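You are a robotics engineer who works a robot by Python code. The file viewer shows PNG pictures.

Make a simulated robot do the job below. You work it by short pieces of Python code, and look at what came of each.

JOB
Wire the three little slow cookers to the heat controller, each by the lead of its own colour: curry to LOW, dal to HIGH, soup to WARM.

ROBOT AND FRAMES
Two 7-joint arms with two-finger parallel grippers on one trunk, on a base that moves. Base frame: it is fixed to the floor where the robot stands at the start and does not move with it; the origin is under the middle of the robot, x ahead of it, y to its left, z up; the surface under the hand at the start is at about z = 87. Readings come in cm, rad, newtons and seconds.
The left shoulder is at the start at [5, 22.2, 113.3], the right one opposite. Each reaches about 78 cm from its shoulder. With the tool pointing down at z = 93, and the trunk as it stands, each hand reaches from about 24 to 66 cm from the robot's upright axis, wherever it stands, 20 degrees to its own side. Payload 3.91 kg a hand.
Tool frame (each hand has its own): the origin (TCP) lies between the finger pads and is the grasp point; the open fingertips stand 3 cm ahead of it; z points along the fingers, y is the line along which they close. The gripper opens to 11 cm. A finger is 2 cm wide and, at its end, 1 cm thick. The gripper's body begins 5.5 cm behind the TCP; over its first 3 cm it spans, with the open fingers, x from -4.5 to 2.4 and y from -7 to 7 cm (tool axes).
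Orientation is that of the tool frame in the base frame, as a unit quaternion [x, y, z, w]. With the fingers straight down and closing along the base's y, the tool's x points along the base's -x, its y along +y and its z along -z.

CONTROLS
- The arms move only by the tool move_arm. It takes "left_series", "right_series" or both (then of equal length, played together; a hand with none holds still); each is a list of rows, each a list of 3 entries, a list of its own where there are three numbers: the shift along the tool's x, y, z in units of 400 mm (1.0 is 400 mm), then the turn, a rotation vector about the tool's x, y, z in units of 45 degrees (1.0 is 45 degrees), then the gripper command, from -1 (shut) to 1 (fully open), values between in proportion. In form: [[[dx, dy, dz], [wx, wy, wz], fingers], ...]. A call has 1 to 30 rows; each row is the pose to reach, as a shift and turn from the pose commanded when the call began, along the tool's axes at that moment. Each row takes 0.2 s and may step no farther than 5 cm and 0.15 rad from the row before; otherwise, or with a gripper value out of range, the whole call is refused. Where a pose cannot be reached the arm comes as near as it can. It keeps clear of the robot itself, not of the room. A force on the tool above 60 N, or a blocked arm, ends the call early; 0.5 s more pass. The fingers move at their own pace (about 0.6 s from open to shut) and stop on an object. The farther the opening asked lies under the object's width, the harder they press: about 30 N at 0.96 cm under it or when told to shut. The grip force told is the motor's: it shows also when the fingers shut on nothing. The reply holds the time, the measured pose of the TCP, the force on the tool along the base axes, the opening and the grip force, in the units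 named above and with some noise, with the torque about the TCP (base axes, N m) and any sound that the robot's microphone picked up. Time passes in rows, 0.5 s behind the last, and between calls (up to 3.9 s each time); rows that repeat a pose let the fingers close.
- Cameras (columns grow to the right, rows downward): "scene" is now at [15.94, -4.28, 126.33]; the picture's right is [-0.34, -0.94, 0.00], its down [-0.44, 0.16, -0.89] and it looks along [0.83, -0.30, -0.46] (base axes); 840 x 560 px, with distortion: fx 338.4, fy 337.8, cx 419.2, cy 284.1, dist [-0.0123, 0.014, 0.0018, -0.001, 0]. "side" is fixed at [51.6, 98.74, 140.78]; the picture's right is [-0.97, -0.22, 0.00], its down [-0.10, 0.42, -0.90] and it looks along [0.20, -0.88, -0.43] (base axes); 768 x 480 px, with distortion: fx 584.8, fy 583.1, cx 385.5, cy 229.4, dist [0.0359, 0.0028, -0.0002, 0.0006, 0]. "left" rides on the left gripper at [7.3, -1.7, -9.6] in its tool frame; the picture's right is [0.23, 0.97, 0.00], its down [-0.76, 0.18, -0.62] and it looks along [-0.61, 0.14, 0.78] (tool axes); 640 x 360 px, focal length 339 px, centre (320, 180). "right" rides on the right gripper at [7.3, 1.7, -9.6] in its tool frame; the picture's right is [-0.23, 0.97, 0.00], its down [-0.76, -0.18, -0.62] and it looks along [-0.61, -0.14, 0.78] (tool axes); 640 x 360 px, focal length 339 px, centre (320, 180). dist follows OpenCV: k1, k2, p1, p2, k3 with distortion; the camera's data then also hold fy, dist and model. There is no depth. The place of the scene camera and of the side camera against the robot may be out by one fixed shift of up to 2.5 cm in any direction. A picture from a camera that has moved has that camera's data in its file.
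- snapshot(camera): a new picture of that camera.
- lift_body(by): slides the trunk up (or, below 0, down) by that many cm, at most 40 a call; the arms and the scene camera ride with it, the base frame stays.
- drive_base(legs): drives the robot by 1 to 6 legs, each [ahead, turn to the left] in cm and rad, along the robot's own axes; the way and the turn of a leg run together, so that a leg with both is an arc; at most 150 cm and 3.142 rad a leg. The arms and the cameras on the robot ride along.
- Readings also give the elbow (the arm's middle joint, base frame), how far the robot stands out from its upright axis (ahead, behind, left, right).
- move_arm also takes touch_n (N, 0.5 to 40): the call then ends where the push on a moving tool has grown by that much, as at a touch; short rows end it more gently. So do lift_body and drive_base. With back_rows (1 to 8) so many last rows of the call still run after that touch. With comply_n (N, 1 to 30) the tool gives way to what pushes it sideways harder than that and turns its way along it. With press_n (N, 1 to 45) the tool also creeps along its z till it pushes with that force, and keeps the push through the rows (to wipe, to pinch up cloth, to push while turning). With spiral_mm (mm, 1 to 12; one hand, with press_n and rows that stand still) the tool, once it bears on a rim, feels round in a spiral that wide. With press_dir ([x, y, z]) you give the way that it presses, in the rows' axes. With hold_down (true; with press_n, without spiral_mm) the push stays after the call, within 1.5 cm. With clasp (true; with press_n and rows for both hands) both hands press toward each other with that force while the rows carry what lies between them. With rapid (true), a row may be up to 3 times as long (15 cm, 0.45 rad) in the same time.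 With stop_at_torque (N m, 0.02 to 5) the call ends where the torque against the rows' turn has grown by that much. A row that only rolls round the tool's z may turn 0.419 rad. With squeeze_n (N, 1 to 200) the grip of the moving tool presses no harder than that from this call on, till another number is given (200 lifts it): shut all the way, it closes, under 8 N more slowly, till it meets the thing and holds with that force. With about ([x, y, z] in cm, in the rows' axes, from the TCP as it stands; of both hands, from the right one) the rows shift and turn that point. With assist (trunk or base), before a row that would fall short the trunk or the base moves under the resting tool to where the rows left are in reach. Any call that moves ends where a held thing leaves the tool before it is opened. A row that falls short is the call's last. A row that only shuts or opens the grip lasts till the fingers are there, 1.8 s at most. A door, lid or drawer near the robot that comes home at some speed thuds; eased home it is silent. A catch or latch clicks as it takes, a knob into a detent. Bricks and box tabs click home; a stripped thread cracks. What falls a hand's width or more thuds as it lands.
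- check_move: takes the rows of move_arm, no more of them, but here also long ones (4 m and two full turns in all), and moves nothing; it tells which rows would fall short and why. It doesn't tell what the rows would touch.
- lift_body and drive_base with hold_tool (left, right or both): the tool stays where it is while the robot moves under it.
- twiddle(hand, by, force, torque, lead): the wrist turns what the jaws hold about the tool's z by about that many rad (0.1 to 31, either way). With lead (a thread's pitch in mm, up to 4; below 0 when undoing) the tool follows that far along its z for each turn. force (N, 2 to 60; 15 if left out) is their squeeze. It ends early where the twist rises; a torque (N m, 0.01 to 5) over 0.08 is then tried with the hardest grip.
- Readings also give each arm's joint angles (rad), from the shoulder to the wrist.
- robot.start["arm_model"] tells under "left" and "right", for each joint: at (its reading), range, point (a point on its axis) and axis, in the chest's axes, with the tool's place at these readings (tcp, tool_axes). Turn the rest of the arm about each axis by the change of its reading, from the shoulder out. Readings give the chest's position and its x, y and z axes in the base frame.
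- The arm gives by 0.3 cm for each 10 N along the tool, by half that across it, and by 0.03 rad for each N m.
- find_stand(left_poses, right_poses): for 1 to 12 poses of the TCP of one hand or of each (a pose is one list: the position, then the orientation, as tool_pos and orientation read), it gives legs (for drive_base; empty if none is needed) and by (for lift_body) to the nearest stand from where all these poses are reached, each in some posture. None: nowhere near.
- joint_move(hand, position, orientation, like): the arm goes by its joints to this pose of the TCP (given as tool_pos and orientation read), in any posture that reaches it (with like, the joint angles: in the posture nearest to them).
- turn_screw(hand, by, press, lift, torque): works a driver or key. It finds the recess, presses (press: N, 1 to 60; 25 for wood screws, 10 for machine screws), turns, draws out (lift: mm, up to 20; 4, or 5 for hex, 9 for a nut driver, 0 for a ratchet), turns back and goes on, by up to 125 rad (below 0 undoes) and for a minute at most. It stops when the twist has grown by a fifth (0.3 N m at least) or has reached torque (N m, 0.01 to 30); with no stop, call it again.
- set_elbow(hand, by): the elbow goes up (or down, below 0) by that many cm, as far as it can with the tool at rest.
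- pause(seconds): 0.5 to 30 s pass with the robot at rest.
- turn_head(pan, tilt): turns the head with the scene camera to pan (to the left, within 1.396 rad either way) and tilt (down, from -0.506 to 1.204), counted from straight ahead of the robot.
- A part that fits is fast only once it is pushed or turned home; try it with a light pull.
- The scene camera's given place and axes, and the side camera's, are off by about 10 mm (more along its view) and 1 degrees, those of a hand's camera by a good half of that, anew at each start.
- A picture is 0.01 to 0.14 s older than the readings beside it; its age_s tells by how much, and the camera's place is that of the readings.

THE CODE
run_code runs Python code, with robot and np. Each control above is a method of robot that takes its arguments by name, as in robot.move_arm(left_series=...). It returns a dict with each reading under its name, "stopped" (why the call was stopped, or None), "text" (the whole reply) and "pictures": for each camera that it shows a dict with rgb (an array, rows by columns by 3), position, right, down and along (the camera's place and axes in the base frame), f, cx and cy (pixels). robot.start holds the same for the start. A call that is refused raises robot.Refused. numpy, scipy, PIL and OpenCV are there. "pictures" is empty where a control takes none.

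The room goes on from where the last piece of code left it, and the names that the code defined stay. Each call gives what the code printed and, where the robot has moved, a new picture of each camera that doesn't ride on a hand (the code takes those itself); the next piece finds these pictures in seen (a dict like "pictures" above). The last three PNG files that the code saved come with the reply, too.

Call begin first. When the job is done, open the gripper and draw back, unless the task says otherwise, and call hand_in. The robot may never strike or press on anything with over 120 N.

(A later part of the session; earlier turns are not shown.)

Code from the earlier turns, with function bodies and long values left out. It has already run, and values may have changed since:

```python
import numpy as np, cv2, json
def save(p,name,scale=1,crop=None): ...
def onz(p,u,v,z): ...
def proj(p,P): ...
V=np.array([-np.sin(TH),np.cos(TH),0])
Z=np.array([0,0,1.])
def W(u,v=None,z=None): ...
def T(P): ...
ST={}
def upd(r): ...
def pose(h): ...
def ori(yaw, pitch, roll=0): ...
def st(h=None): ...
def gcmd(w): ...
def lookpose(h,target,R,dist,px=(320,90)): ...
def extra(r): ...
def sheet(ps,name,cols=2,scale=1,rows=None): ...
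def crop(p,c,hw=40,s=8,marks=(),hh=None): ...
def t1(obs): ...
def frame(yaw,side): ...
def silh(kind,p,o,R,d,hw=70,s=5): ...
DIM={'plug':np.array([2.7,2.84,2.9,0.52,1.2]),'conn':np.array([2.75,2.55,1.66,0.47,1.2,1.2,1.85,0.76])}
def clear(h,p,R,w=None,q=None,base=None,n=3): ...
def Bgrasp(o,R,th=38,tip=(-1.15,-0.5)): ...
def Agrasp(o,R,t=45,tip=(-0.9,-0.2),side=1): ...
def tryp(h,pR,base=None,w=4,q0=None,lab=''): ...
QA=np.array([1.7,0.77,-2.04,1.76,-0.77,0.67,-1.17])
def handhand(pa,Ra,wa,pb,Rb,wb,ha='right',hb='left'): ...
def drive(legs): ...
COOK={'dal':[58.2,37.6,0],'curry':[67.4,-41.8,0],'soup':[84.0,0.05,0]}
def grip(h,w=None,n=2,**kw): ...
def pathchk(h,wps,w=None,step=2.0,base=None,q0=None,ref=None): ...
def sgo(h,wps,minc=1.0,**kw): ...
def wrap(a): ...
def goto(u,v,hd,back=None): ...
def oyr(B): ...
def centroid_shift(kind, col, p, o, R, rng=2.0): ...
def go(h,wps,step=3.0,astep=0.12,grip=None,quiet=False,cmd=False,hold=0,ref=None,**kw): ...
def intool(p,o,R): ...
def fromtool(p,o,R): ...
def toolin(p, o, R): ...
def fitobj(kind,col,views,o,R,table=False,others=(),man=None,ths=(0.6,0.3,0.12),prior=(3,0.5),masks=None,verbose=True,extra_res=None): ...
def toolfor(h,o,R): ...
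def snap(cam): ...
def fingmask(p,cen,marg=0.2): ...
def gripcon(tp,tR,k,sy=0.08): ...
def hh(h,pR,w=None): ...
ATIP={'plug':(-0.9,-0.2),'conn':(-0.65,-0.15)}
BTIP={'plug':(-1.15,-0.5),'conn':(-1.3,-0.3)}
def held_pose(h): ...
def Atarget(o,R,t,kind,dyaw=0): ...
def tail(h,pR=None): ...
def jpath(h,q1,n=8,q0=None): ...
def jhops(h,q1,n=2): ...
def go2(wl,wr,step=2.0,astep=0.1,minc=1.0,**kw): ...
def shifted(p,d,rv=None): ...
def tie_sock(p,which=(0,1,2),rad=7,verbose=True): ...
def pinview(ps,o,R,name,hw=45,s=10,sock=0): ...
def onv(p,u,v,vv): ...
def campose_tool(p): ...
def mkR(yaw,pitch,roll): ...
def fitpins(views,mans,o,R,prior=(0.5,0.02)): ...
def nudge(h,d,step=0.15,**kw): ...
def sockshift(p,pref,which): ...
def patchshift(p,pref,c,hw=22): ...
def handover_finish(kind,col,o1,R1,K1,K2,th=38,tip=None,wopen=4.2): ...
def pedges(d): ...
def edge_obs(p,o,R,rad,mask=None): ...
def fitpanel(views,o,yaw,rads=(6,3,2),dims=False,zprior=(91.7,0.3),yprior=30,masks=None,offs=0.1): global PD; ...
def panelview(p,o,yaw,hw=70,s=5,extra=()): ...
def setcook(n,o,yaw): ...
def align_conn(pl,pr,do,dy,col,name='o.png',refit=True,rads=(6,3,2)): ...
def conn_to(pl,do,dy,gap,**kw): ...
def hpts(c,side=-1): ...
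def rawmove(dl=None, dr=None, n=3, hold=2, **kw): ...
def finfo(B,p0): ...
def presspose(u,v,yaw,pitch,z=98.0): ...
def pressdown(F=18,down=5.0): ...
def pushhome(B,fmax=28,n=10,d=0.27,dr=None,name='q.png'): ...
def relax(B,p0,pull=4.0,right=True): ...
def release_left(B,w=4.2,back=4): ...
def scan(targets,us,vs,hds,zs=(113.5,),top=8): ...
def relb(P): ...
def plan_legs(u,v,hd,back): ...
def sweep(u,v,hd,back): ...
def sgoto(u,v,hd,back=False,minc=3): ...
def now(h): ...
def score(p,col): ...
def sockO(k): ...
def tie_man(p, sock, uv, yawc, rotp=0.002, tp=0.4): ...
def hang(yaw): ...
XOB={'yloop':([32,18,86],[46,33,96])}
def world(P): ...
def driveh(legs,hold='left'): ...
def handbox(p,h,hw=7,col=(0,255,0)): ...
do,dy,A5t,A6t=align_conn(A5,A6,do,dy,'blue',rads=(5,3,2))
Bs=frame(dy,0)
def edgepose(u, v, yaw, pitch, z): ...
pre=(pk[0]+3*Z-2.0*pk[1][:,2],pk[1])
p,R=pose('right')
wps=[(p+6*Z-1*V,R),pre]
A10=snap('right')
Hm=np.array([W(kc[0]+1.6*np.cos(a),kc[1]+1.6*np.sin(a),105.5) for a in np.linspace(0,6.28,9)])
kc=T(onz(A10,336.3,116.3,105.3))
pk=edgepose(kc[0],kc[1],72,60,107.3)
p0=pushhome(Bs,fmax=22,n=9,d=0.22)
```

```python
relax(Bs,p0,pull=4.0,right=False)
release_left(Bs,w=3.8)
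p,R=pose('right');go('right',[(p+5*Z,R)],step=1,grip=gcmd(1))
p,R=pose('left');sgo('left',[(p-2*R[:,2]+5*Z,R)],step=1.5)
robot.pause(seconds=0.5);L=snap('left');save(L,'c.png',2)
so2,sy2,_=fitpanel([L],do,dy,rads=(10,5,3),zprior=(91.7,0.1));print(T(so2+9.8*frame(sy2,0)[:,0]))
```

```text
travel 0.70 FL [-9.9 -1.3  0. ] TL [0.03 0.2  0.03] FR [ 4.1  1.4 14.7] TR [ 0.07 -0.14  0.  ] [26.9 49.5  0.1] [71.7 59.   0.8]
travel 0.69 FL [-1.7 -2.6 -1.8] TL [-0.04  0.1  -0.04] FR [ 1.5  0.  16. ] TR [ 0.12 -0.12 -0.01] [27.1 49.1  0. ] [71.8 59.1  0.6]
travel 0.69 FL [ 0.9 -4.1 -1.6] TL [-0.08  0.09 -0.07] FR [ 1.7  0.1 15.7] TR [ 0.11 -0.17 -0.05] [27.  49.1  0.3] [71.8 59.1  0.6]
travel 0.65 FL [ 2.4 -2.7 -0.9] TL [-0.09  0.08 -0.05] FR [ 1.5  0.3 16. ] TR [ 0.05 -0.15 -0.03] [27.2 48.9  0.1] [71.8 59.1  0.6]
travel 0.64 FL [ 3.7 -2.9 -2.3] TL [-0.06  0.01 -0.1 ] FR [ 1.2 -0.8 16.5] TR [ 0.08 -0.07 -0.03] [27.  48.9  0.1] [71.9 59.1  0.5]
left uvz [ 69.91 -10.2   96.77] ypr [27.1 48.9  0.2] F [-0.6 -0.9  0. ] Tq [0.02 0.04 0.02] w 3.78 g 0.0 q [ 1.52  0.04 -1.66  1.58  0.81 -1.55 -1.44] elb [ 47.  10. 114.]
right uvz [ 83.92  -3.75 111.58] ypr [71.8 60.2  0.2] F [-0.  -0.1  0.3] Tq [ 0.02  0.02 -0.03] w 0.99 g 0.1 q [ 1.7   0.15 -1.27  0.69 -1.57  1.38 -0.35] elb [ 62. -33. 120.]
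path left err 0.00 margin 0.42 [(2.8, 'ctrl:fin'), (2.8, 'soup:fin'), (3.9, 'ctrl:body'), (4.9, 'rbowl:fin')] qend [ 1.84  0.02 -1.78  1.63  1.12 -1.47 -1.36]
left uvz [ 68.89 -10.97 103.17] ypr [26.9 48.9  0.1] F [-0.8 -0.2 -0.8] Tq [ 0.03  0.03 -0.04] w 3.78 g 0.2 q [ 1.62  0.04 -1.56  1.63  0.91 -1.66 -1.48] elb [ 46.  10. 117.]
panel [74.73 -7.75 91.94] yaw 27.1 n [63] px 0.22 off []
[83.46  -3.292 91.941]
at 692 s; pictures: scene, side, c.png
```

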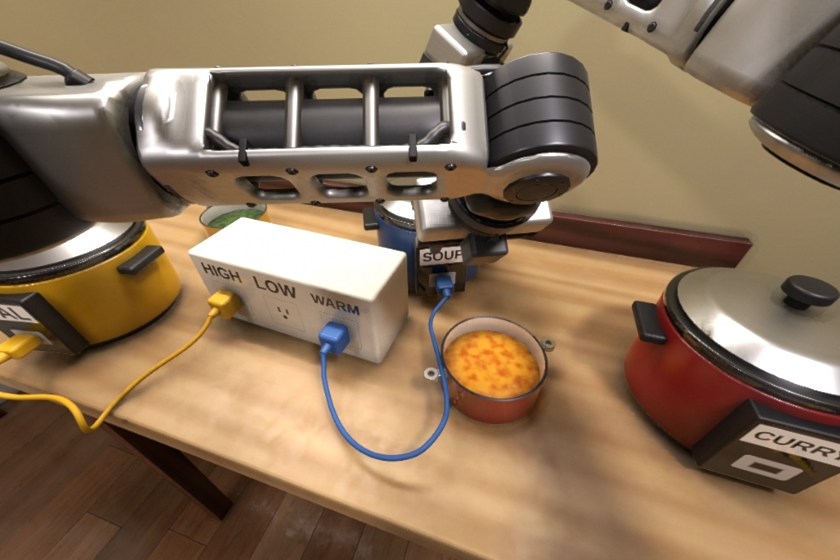

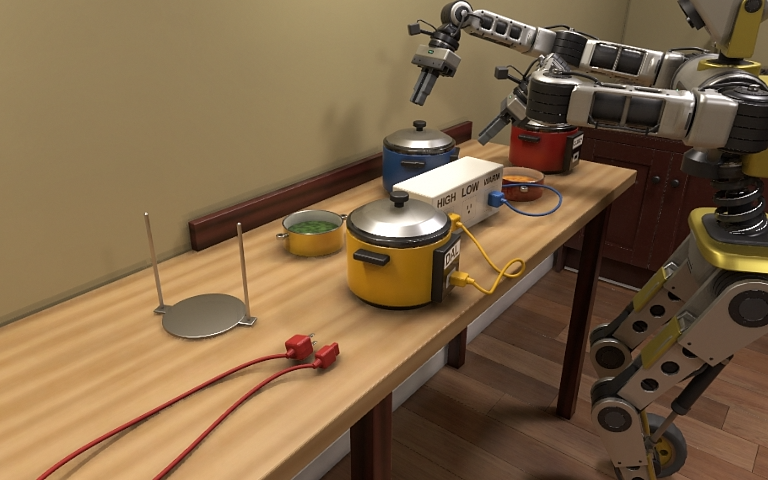

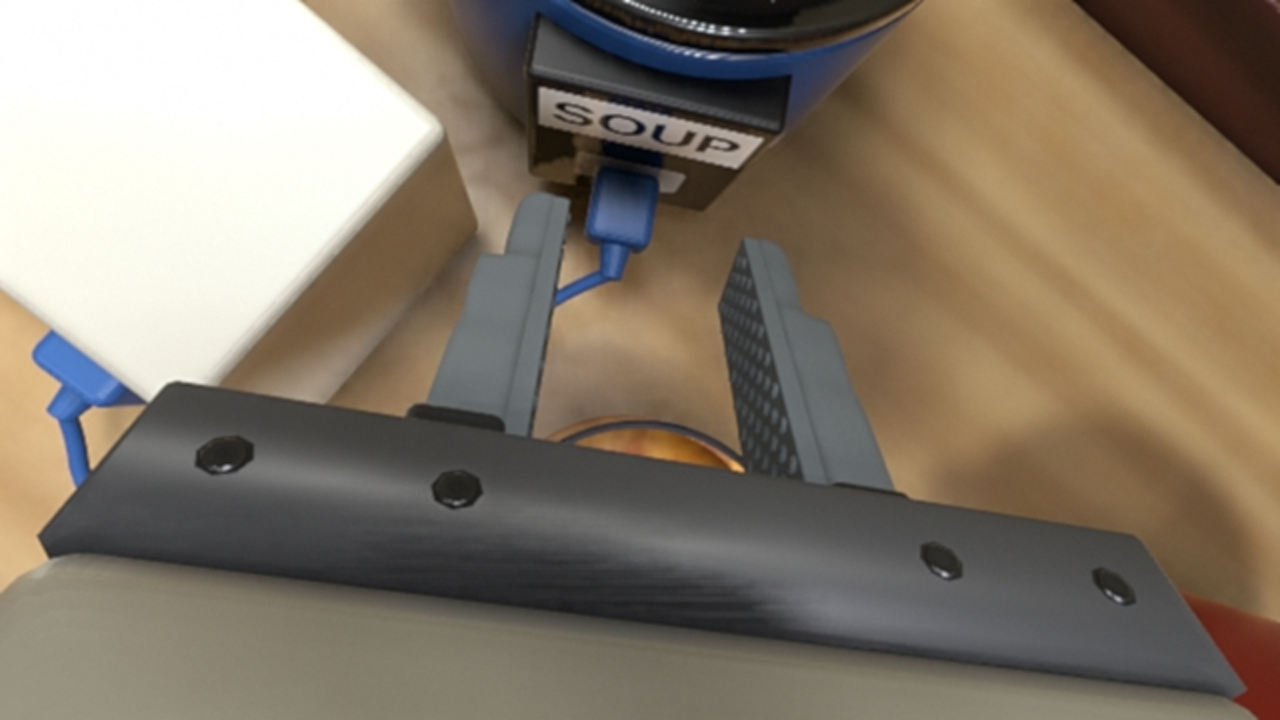

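```python
setcook('soup',so2,sy2)
sgo('right',[(W(76,-22,120),ori(60,50))],step=3,grip=gcmd(5))
sgo('left',[(W(64,-2,116),ori(10,45))],step=3)
r=drive([[-20,0],[0,np.radians(-20)]]);st();assert not r['stopped']
upd(robot.turn_head(pan=0,tilt=0.65));S=snap('scene');save(S,'a.png',1.5)
pR=lookpose('right',W(58.5,-41.8,93),ori(20,22),27,(320,65));q=tryp('right',pR,q0=np.array(ST['right_joint angles']));pathchk('right',[pR])
```

```text
path right err 0.00 margin 0.66 [(3.8, 'soup:fin'), (10.5, 'wall:body'), (10.7, 'curry:fore'), (10.7, 'curry:upper')] qend [ 1.92  0.94 -1.4   1.69 -1.39  1.3   0.15]
right uvz [ 76.01 -22.   119.8 ] ypr [60.1 49.7  0.1] F [-0.3 -0.   0.1] Tq [-0.    0.03 -0.01] w 4.99 g 0.1 q [ 1.72  0.9  -1.11  1.7  -1.51  1.43  0.17] elb [ 59. -55. 119.]
path left err 0.00 margin 0.47 [(4.6, 'ctrl:fin'), (5.4, 'soup:fin'), (8.3, 'ctrl:body'), (9.6, 'rbowl:fin')] qend [ 2.06  0.5  -1.61  1.96  1.28 -1.37 -1.8 ]
left uvz [ 63.82  -2.03 116.19] ypr [10.6 45.1 -0.1] F [-0.2 -0.3 -0.1] Tq [ 0.01 -0.06  0.  ] w 3.78 g 0.0 q [ 1.82  0.47 -1.33  1.96  1.15 -1.6  -1.87] elb [ 38.  21. 122.]
left uvz [ 49.55 -24.86 116.16] ypr [-9.7 45.2 -0.1] F [-0.1  0.6 -0.8] Tq [-0.03 -0.03  0.02] w 3.78 g 0.0 q [ 1.82  0.48 -1.33  1.96  1.15 -1.6  -1.88] elb [ 33.   5. 122.]
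right uvz [ 53.91 -47.8  119.82] ypr [40. 50. -0.] F [0.2 0.8 0.5] Tq [-0.02  0.02  0.  ] w 4.99 g 0.1 q [ 1.72  0.9  -1.11  1.7  -1.51  1.43  0.16] elb [ 28. -74. 119.]
base uv [  2.5 -29.2] hd 0.9 chest z 115.25 out [55.5, 29.3, 40.3, 51.4] t 699.1
 right [ 45.3 -47.  100.4] [20. 22.  0.] q [ 0.01  0.46 -0.09  2.49 -2.74  1.18  0.2 ] err 0.16 m 0.02 elb [ 10. -64.  88.] [(10.7, 'curry:fin'), (11.3, 'table:fin'), (11.9, 'table:body')]
path right err 0.16 margin 0.02 [(10.5, 'curry:fin'), (11.3, 'table:fin'), (11.9, 'table:body'), (19.0, 'curry:body')] qend [ 0.01  0.46 -0.09  2.49 -2.74  1.18  0.2 ]
at 700 s; pictures: scene, side, a.png
```

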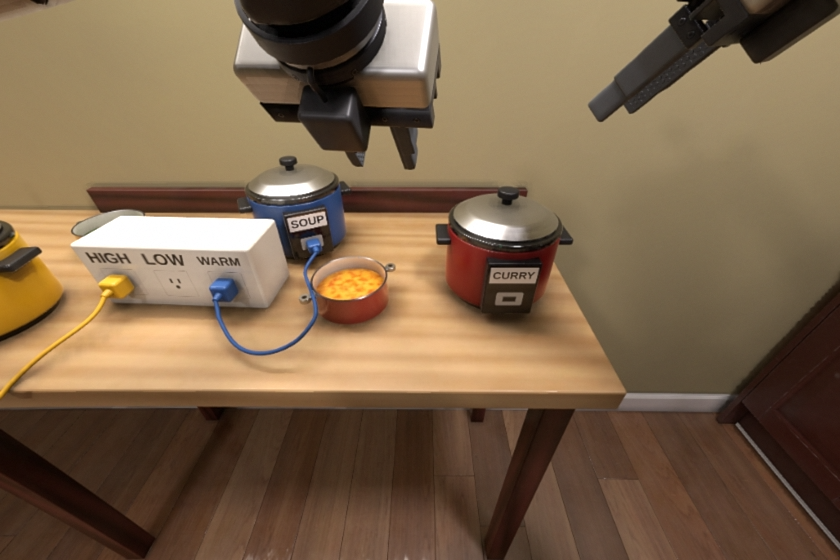

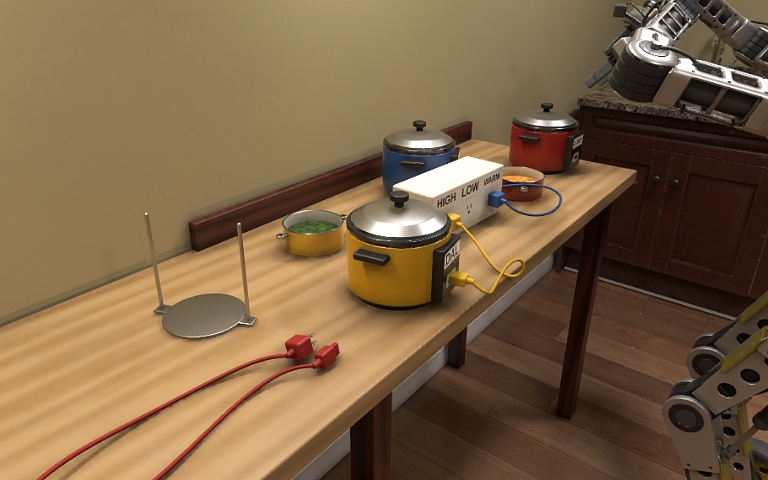

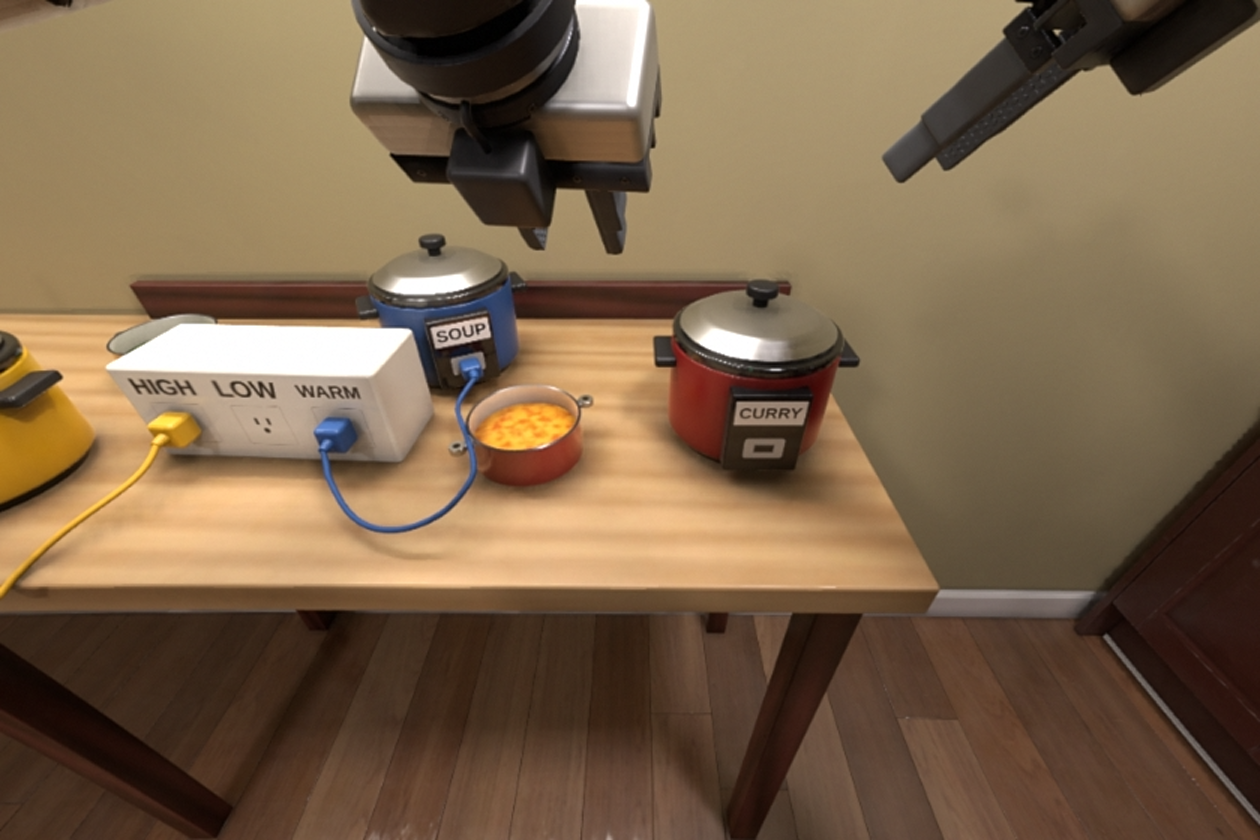

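```python
r=sgoto(2,66,0,minc=3);st()
upd(robot.turn_head(pan=0.3,tilt=0.65));S=snap('scene');save(S,'a.png',2)
```

```text
sweep [(10.2, 'right dal:fore'), (10.2, 'right dal:upper'), (12.5, 'right dal:fin')] legs 20.5
base [ 1.8 65.2  2.8]
left uvz [ 48.2   70.9  116.24] ypr [-7.7 45.2 -0.3] F [ 0.1 -0.   0.2] Tq [-0.01 -0.    0.03] w 3.78 g 0.0 q [ 1.82  0.47 -1.33  1.96  1.15 -1.6  -1.88] elb [ 31. 100. 122.]
right uvz [ 53.61  48.02 119.8 ] ypr [41.9 49.9 -0.1] F [-0.8 -0.  -0.1] Tq [-0.    0.01  0.01] w 4.99 g 0.0 q [ 1.72  0.9  -1.11  1.7  -1.51  1.43  0.16] elb [ 28.  22. 119.]
base uv [ 1.8 65.2] hd 2.8 chest z 115.18 out [55.4, 29.3, 40.2, 51.5] t 712.7
at 714 s; pictures: scene, side, a.png
```

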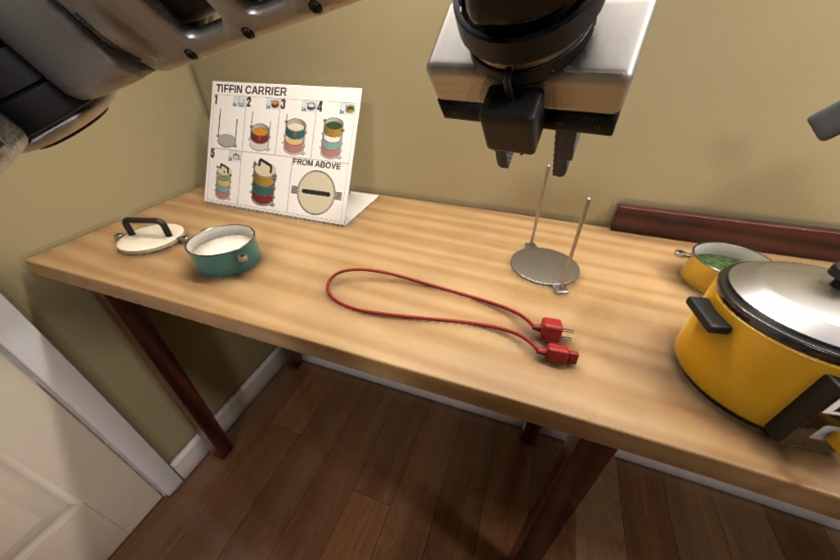

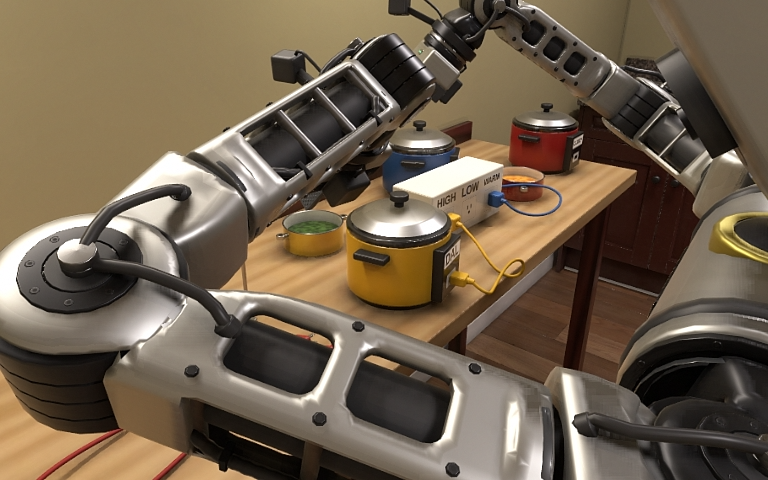

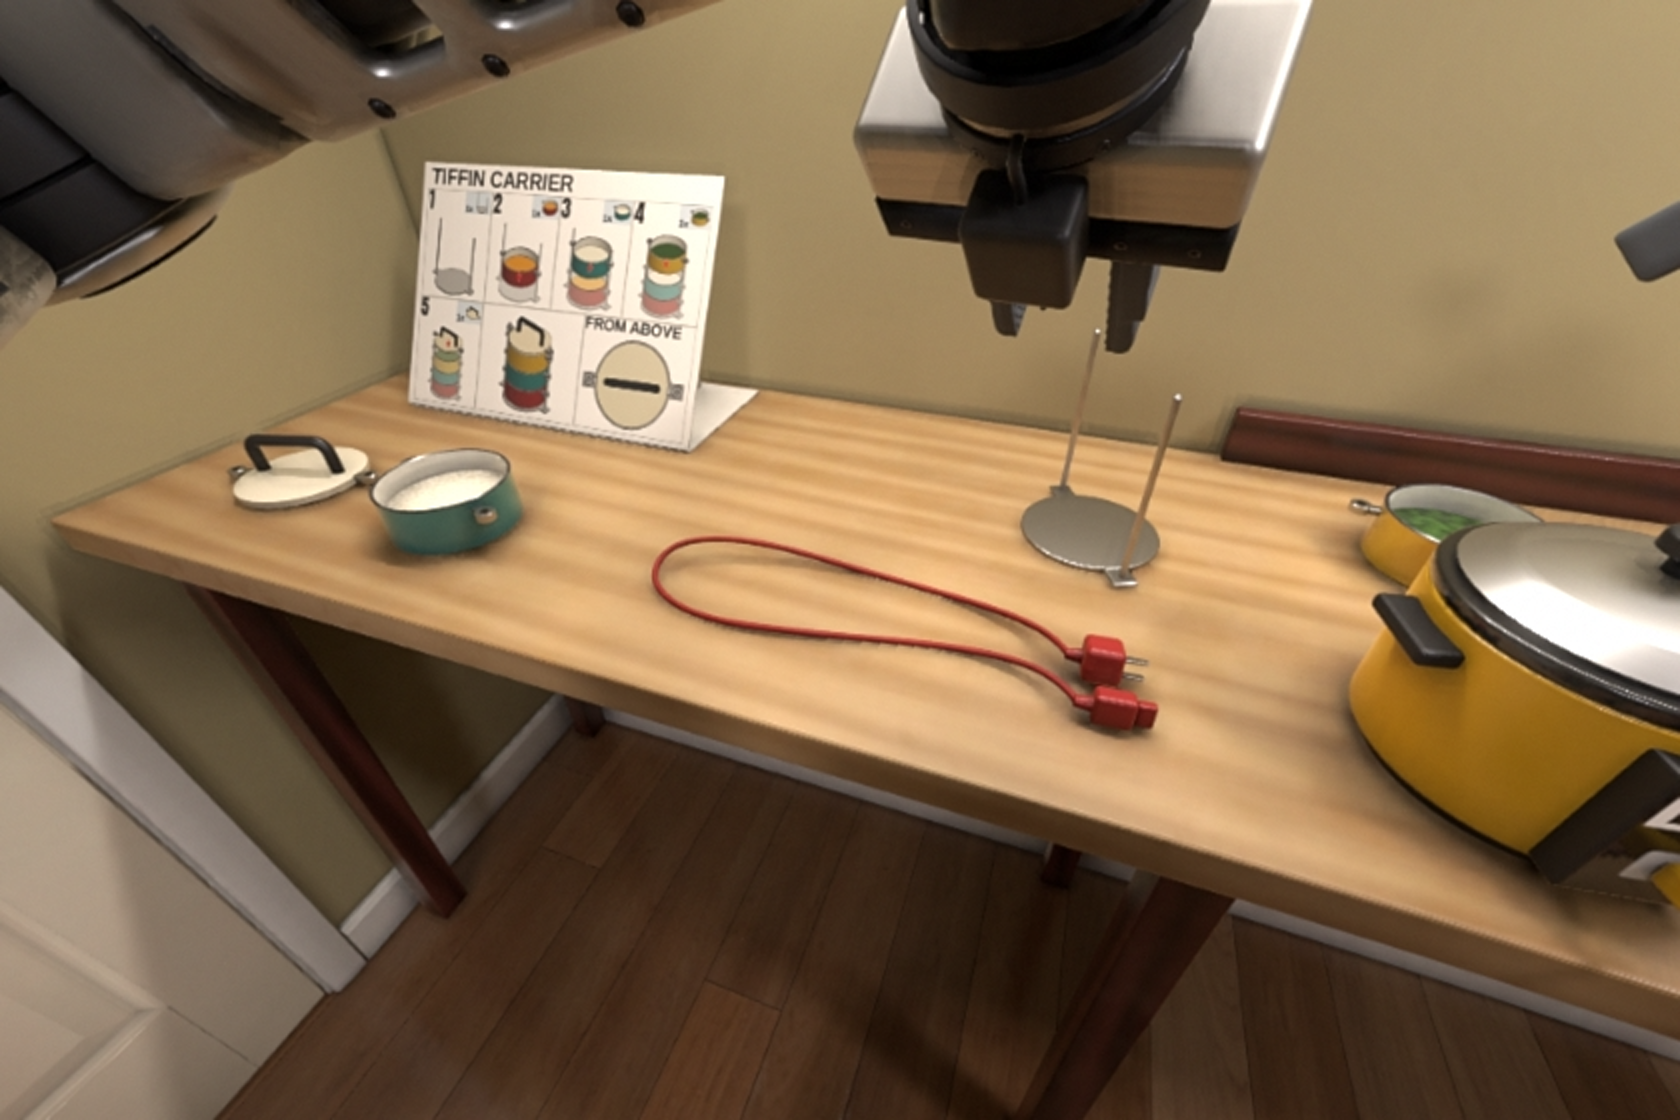

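```python
f=lambda x,y,z:T(onz(S,x/2,y/2,z)).round(1)
print('plug',f(1103,658,88.5),'conn',f(1113,708,88.3))
cab=[(1068,653),(1020,620),(920,588),(820,560),(720,540),(670,550),(655,580),(690,612),(760,628),(900,640),(1010,660),(1060,685),(1080,702)]
C=np.array([f(x,y,87.5) for x,y in cab]);print(C[:,:2].tolist(),np.linalg.norm(np.diff(C,axis=0),axis=1).sum())
print('edge',f(400,617,87.1),f(1300,860,87.1),'stand',f(1090,532,87.3),f(1122,578,87.5),f(1062,492,87.5),'gbowl',f(443,480,92.5),'dal handle',f(1385,597,97.6),f(1430,662,97.6))
D=snap('side');print(t1([(S,1177/2,397/2),(seen['side'] if False else D,239,223)]))
L=snap('left');Rr=snap('right');sheet([L,Rr],'c.png',2,1.4)
```

```text
plug [59.4 62.3 88.5] conn [54.5 61.4 88.3]
[[60.2, 64.9], [62.9, 69.1], [64.3, 78.3], [65.2, 88.3], [65.0, 99.0], [61.8, 102.8], [57.2, 101.6], [54.3, 96.3], [54.4, 89.7], [57.0, 78.1], [57.8, 69.2], [56.3, 65.1], [55.1, 63.6]] 84.51572255808739
edge [ 45.6 120.   87.1] [46.9 50.  87.1] stand [79.3 64.2 87.3] [72.1 60.9 87.5] [86.2 67.6 87.5] gbowl [ 58.8 126.   92.5] dal handle [61.4 46.5 97.6] [55.3 45.7 97.6]
(array([ 71.93,  61.32, 104.57]), [0.71, 0.71])
at 714 s; pictures: c.png
```

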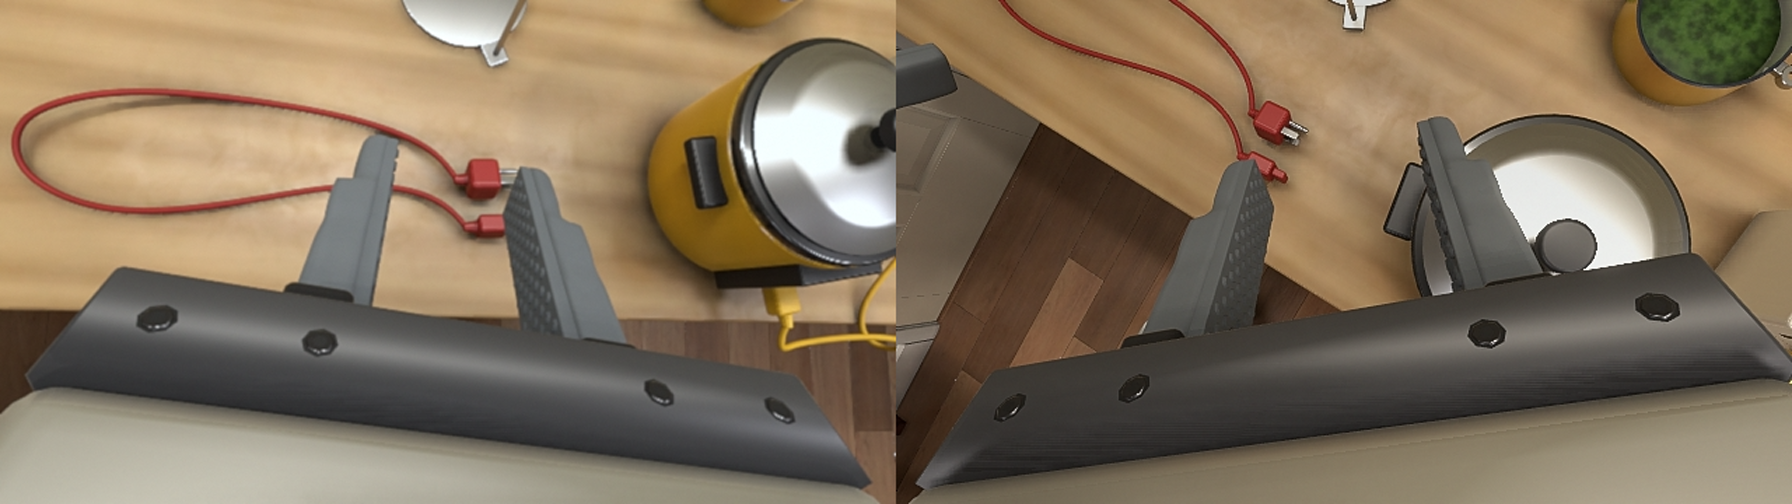

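```python
g=lambda x,y,z:T(onz(Rr,(x-896)/1.4,y/1.4,z)).round(1)
gl=lambda x,y,z:T(onz(L,x/1.4,y/1.4,z)).round(1)
print('knob',g(1566,247,105.3),gl(888,130,105.3),'handle',g(1406,200,97.6),gl(706,172,97.6),'lug',g(1353,18,87.5),gl(497,58,87.5))
print('plug',t1([(L,484/1.4,177/1.4),(Rr,(1271-896)/1.4,120/1.4)]),g(1271,120,88.5),gl(484,177,88.5),'conn',g(1262,165,88.3),gl(490,225,88.3))
OFFP=0.3
rp,Rp=fitobj('plug','red',[Rr,L],W(g(1271,120,88.48))-1.3*V,frame(-90,1),table=True)
rc,Rc=fitobj('conn','red',[Rr,L],W(g(1262,165,88.3))-1.3*V,frame(-90,1),table=True,others=[('plug',rp,Rp)],masks=[fingmask(p,W(54,62,88)) for p in(Rr,L)])
OFFP=0.08
sheet([silh(k,p,o,R,DIM[k],32,7) for k,o,R in(('plug',rp,Rp),('conn',rc,Rc)) for p in(Rr,L)],'k.png',4)
```

```text
knob [ 58.2  39.3 105.3] [ 57.5  42.3 105.3] handle [56.7 48.5 97.6] [56.5 48.8 97.6] lug [69.8 62.5 87.5] [69.2 62.4 87.5]
plug (array([57.35, 63.82, 89.05]), [0.11, 0.11]) [57.5 64.1 88.5] [57.4 63.7 88.5] conn [53.4 62.7 88.3] [53.1 63.  88.3]
plug at [57.39 62.54 88.5 ] yaw/pitch/roll [-87.3  -0.   90. ] n 88 rms 0.065 off [ 0.07 -0.1   0.07]
conn at [53.33 61.41 88.3 ] yaw/pitch/roll [-86.6  -0.   90. ] n 66 rms 0.059 off [ 0.02 -0.26  0.07]
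at 714 s; pictures: k.png
```

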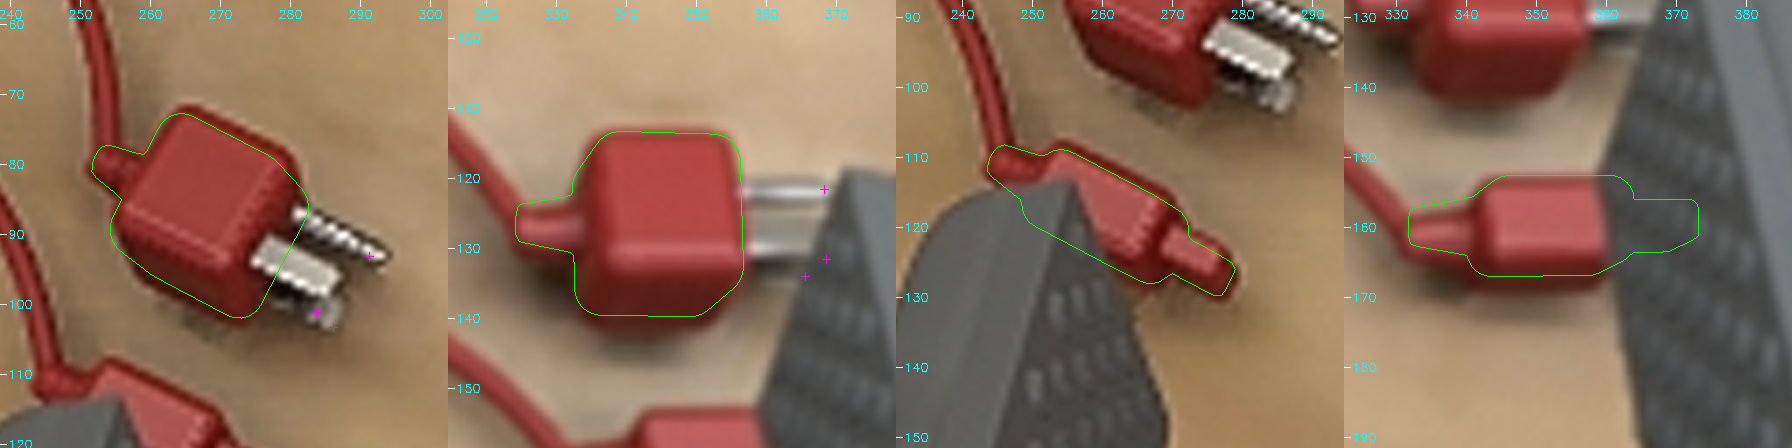

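```python
COOK['dal']=[58.0,39.2,10.8];XOB['rod']=([68.8,61.3,87],[71.3,64,105.5])
for t in (25,30,35,40):
    print(t,clear('right',*Agrasp(rp,Rp,t,ATIP['plug']),3.7,n=3),clear('right',*Agrasp(rc,Rc,t,ATIP['conn']),3.0,n=3))
gP=Agrasp(rp,Rp,33,ATIP['plug']);gC=Agrasp(rc,Rc,33,ATIP['conn'])
oh,Rhh=W(56,68,103),frame(-95,1)
hR=Agrasp(oh,Rhh,33,ATIP['plug']);hL=Bgrasp(oh,Rhh,38,BTIP['plug'])
qH=np.array([1.4,0.8,-1.7,2.06,-0.92,-0.34,-2.44])
scan([('right',gP,3.7,QA),('right',gC,3,QA),('right',hR,3,QA),('left',hL,4,qH),('left',(hL[0]-12*hL[1][:,2]+4*Z,hL[1]),4,qH)],[4,7,10],[65.5,70],[3,-5],zs=(115,))
```

```text
25 [(0.8, 'table:fin'), (3.9, 'dal:body'), (4.3, 'rod:body')] [(0.6, 'table:fin'), (2.9, 'dal:body'), (3.9, 'dal:wrist')]
30 [(0.7, 'table:fin'), (2.7, 'dal:body'), (2.9, 'dal:wrist')] [(0.5, 'table:fin'), (1.6, 'dal:body'), (2.4, 'dal:wrist')]
35 [(0.6, 'table:fin'), (1.4, 'dal:wrist'), (1.6, 'dal:body')] [(0.5, 'table:fin'), (0.6, 'dal:body'), (0.7, 'dal:wrist')]
40 [(-0.3, 'dal:wrist'), (0.3, 'dal:body'), (0.6, 'table:fin')] [(-0.9, 'dal:wrist'), (-0.1, 'dal:body'), (0.4, 'table:fin')]
(np.float64(0.27), 1.0, (4, 70, -5, 115))
(np.float64(0.31), 0.8, (4, 65.5, -5, 115))
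(np.float64(0.38), 0.7, (4, 70, 3, 115))
(np.float64(0.42), 0.6, (4, 65.5, 3, 115))
(np.float64(0.16), 0.6, (7, 70, -5, 115))
(np.float64(0.26), 0.5, (7, 70, 3, 115))
(np.float64(0.05), 0.5, (10, 70, -5, 115))
(np.float64(0.31), 0.3, (7, 65.5, 3, 115))
at 714 s; pictures: none, as the robot has not moved
```

```python
r=drive([[2.5,0]])
gP=Agrasp(rp,Rp,29,ATIP['plug']);pre=(gP[0]+5.5*Z,gP[1])
scL=lookpose('left',rp+1.3*V,ori(-40,25),25,(320,70));print(handhand(*gP,3.7,*scL,3.8,'right','left'),handhand(*pre,3.7,*scL,3.8,'right','left'))
tryp('left',scL,q0=np.array(ST['left_joint angles']));tryp('right',gP,q0=QA);tryp('right',pre,q0=QA)
pathchk('left',[(scL[0]+8*Z,scL[1]),scL]);pathchk('right',[(pre[0]+14*Z,pre[1]),pre])
```

```text
(np.float64(6.71), np.float64(6.71)) (np.float64(6.23), np.float64(9.72))
 left [48.6 71.7 95.5] [-40.  25.   0.] q [ 1.2   0.87 -1.61  2.19  0.19 -0.66 -1.97] err 0.00 m 0.32 elb [ 26. 110. 108.] [(6.2, 'table:fin'), (6.7, 'table:body'), (12.6, 'table:wrist')]
 right [57.4 62.  90.9] [92.7 61.  -0. ] q [ 1.44  0.47 -1.62  1.27 -1.26  1.09 -0.89] err 0.01 m 0.87 elb [ 38.  33. 112.] [(0.7, 'table:fin'), (1.6, 'dal:fore'), (2.9, 'dal:body')]
 right [57.4 62.  96.4] [92.7 61.  -0. ] q [ 1.51  0.49 -1.55  1.3  -1.26  1.19 -0.83] err 0.00 m 0.81 elb [ 38.  32. 114.] [(4.3, 'rod:body'), (5.1, 'dal:body'), (5.6, 'dal:fore')]
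path left err 0.00 margin 0.24 [(6.2, 'table:fin'), (6.7, 'table:body'), (12.6, 'table:wrist'), (14.2, 'table:fore')] qend [ 1.21  0.87 -1.62  2.19  0.19 -0.66 -1.97]
path right err 0.00 margin 0.62 [(4.3, 'rod:body'), (5.1, 'dal:body'), (5.3, 'dal:fore'), (6.2, 'stand:body')] qend [ 1.48  0.48 -1.5   1.3  -1.29  1.22 -0.82]
at 715 s; pictures: scene, side
```

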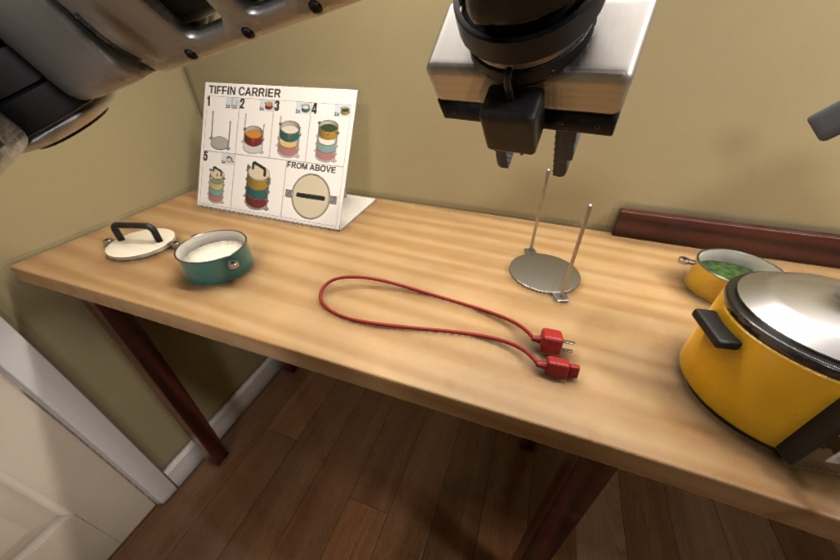

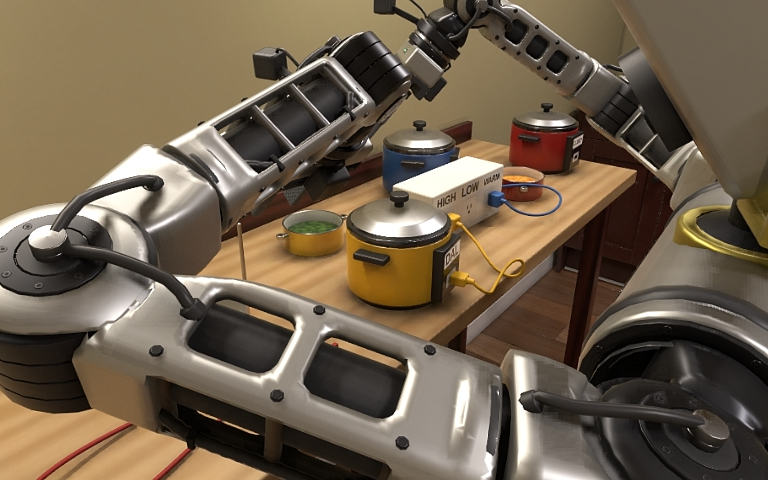

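```python
sgo('left',[(scL[0]+8*Z,scL[1]),scL],step=3)
sgo('right',[(pre[0]+14*Z,pre[1]),(pre[0]+4*Z,pre[1])],step=3,grip=gcmd(3.7));now('right')
r=upd(robot.set_elbow(hand='right',by=7.0));print(extra(r));st('right');now('right')
go('right',[pre],step=1);now('right')
robot.pause(seconds=0.5);G1=snap('right');G2=snap('left')
rp,Rp=fitobj('plug','red',[G1,G2],rp,Rp,table=True,others=[('conn',rc,Rc)],masks=[fingmask(p,rp) for p in(G1,G2)])
rc,Rc=fitobj('conn','red',[G1,G2],rc,Rc,table=True,others=[('plug',rp,Rp)],masks=[fingmask(p,rc) for p in(G1,G2)])
sheet([silh(k,p,o,R,DIM[k],45,5) for k,o,R in(('plug',rp,Rp),('conn',rc,Rc)) for p in(G1,G2)],'k.png',4);sheet([G1,G2],'c.png')
```

```text
path left err 0.00 margin 0.24 [(6.2, 'table:fin'), (6.7, 'table:body'), (12.6, 'table:wrist'), (14.2, 'table:fore')] qend [ 1.21  0.87 -1.62  2.19  0.19 -0.66 -1.97]
left uvz [48.64 71.78 95.62] ypr [-39.9  25.1  -0.3] F [-0.4  0.5 -0.2] Tq [-0.01 -0.   -0.02] w 3.78 g 0.1 q [ 1.12  0.87 -1.51  2.2   0.24 -0.68 -2.06] elb [ 26. 110. 106.]
path right err 0.00 margin 0.62 [(4.4, 'rod:body'), (6.2, 'stand:body'), (7.1, 'dal:body'), (7.8, 'rod:fin')] qend [ 1.58  0.49 -1.52  1.3  -1.22  1.26 -0.8 ]
right uvz [ 57.35  62.06 100.75] ypr [92.5 61.1 -0.1] F [0.1 0.2 0.1] Tq [0.01 0.   0.01] w 3.69 g 0.1 q [ 1.42  0.45 -1.24  1.31 -1.43  1.41 -0.75] elb [ 38.  33. 112.]
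right clear now [(4.5, 'rod:body'), (6.3, 'stand:body'), (7.0, 'dal:fore'), (7.4, 'dal:body')]
[]
right uvz [ 57.41  62.04 100.78] ypr [92.5 60.9 -0. ] F [-0.2 -0.1  0.2] Tq [-0.03  0.01 -0.01] w 3.69 g 0.0 q [ 1.72  0.48 -1.74  1.3  -1.05  1.16 -0.84] elb [ 37.  32. 118.]
right clear now [(4.4, 'rod:body'), (6.3, 'stand:body'), (7.4, 'dal:body'), (7.8, 'rod:fin')]
right uvz [57.44 62.09 96.23] ypr [92.7 61.2  0.1] F [-0.3 -0.4 -0.4] Tq [0.01 0.05 0.02] w 3.69 g 0.0 q [ 1.64  0.47 -1.75  1.3  -1.09  1.09 -0.88] elb [ 38.  32. 116.]
right clear now [(4.3, 'rod:body'), (5.1, 'dal:body'), (6.0, 'table:fin'), (6.2, 'stand:body')]
plug at [57.46 62.56 88.5 ] yaw/pitch/roll [-85.3   0.   90. ] n 220 rms 0.056 off [ 0.01  0.05 -0.  ]
conn at [53.31 61.59 88.3 ] yaw/pitch/roll [-84.9   0.   90. ] n 115 rms 0.052 off [-0.06 -0.05  0.05]
at 725 s; pictures: scene, side, k.png, c.png
```

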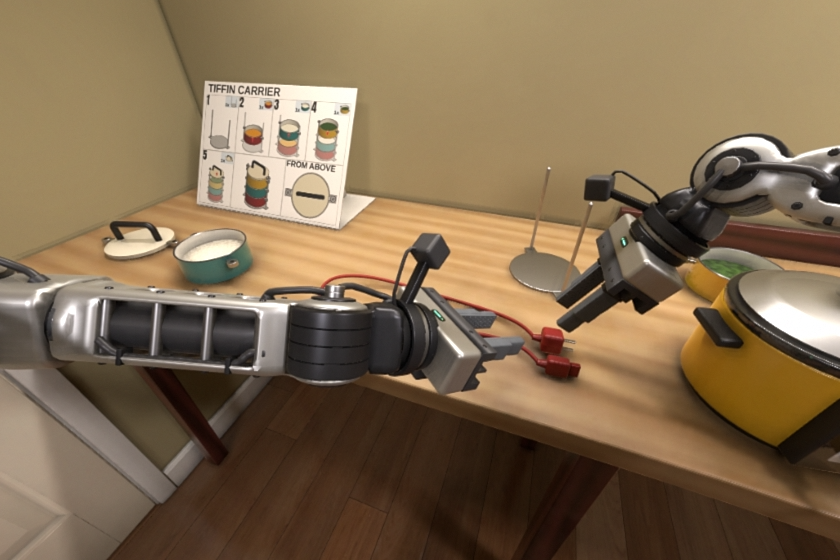

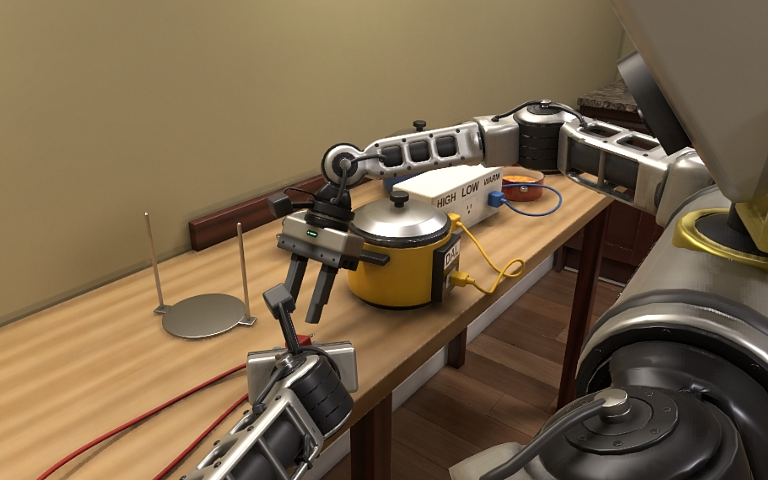

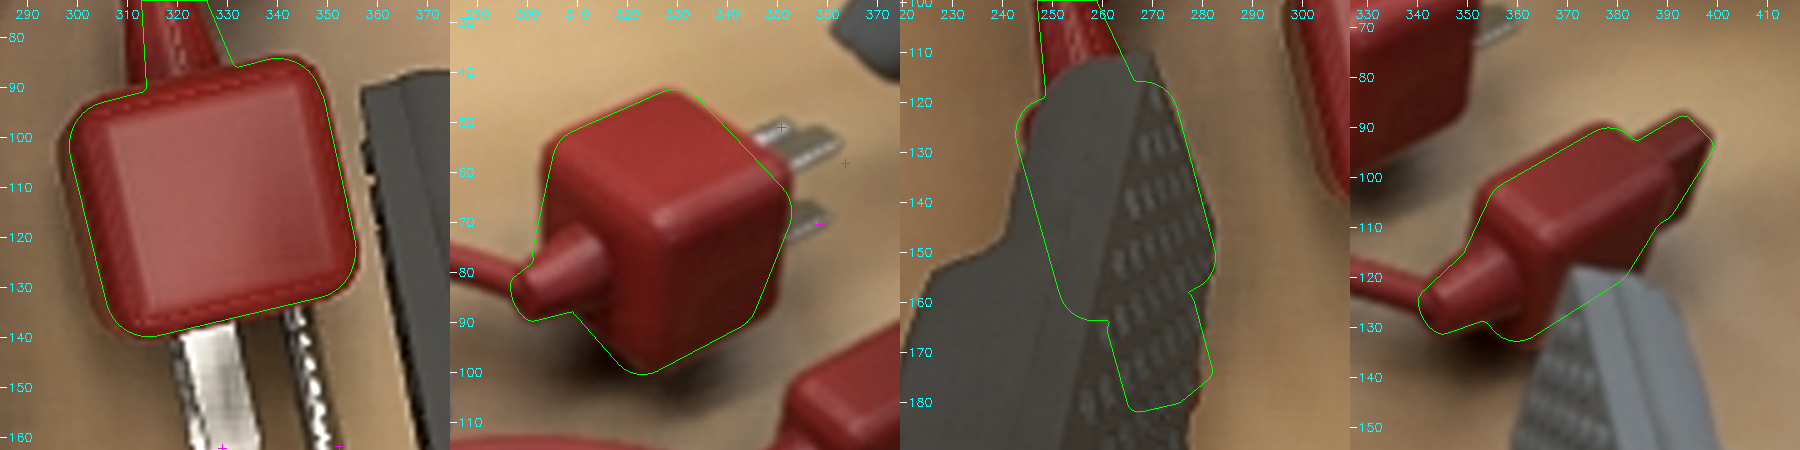

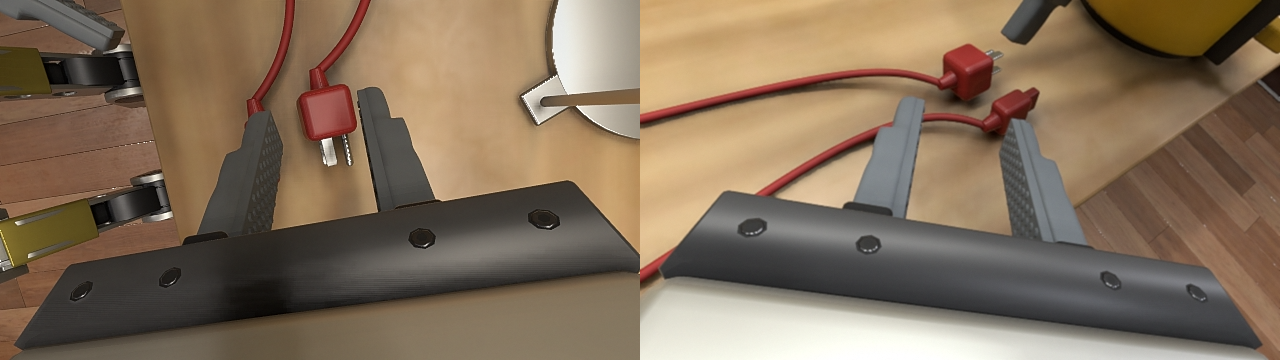

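```python
for t,tip in [(29,(-0.9,-0.2)),(29,(-0.75,-0.2)),(29,(-0.7,-0.2))]:
    print(t,tip,handhand(*Agrasp(rp,Rp,t,tip),2.9,*Bgrasp(rp,Rp,38,BTIP['plug']),2.76))
for t,tip in [(25,(-0.65,-0.15)),(25,(-0.4,-0.15)),(35,(-0.5,-0.15)),(45,(-0.65,-0.15)),(55,(-0.65,-0.15))]:
    print('conn',t,tip,[handhand(*Agrasp(rc,Rc,t,tip),1.6,*Bgrasp(rc,Rc,th,bt),2.38) for th,bt in((38,(-1.3,-0.3)),(30,(-1.3,-0.3)),(38,(-1.5,-0.3)))])
gP=Agrasp(rp,Rp,29,(-0.75,-0.2))
r=go('right',[(gP[0]+2.4*Z,gP[1])],ref=campose_tool(G1),step=0.8,touch_n=3);robot.pause(seconds=0.5);G3=snap('right');G4=snap('left')
rp,Rp=fitobj('plug','red',[G3,G4],rp,Rp,table=True,others=[('conn',rc,Rc)],masks=[fingmask(p,rp) for p in(G3,G4)],ths=(0.4,0.25))
gP=Agrasp(rp,Rp,29,(-0.75,-0.2))
r=go('right',[gP],ref=campose_tool(G3),step=0.4,touch_n=3);now('right');assert not r['stopped']
grip('right',None,3);st('right');G5=snap('right');G6=snap('left');sheet([G5,G6],'c.png',2,1.4)
```

```text
29 (-0.9, -0.2) (np.float64(0.5), np.float64(6.07))
29 (-0.75, -0.2) (np.float64(0.59), np.float64(6.14))
29 (-0.7, -0.2) (np.float64(0.61), np.float64(6.16))
conn 25 (-0.65, -0.15) [(np.float64(0.0), np.float64(6.39)), (np.float64(0.04), np.float64(6.44)), (np.float64(0.09), np.float64(6.48))]
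conn 25 (-0.4, -0.15) [(np.float64(0.12), np.float64(6.5)), (np.float64(0.16), np.float64(6.55)), (np.float64(0.24), np.float64(6.58))]
conn 35 (-0.5, -0.15) [(np.float64(0.18), np.float64(6.69)), (np.float64(0.22), np.float64(6.76)), (np.float64(0.29), np.float64(6.8))]
conn 45 (-0.65, -0.15) [(np.float64(0.19), np.float64(6.87)), (np.float64(0.22), np.float64(6.95)), (np.float64(0.3), np.float64(7.01))]
conn 55 (-0.65, -0.15) [(np.float64(0.28), np.float64(7.19)), (np.float64(0.3), np.float64(7.28)), (np.float64(0.37), np.float64(7.35))]
right uvz [57.62 61.82 93.21] ypr [94.7 61.1 -0. ] F [-0.9  1.1  0. ] Tq [-0.   -0.02  0.  ] w 3.69 g 0.1 q [ 1.57  0.46 -1.75  1.26 -1.1   1.08 -0.95] elb [ 38.  33. 115.]
plug at [57.45 62.64 88.5 ] yaw/pitch/roll [-84.1   0.   89.9] n 266 rms 0.068 off [ 0.02  0.09 -0.04]
right uvz [57.72 61.88 90.75] ypr [96.1 61.   0.2] F [ 0.  -0.5 -1.1] Tq [0.01 0.04 0.02] w 3.69 g 0.0 q [ 1.52  0.44 -1.75  1.22 -1.11  1.05 -1.  ] elb [ 38.  33. 113.]
right clear now [(0.5, 'table:fin'), (1.9, 'dal:fore'), (2.7, 'dal:body'), (3.0, 'dal:wrist')]
right uvz [57.68 61.88 90.86] ypr [96.1 61.   0.2] F [ 0.8 -0.2 -0.2] Tq [ 0.01  0.04 -0.02] w 2.88 g 29.9 q [ 1.52  0.44 -1.75  1.23 -1.11  1.05 -1.  ] elb [ 38.  33. 113.]
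at 730 s; pictures: scene, side, c.png
```

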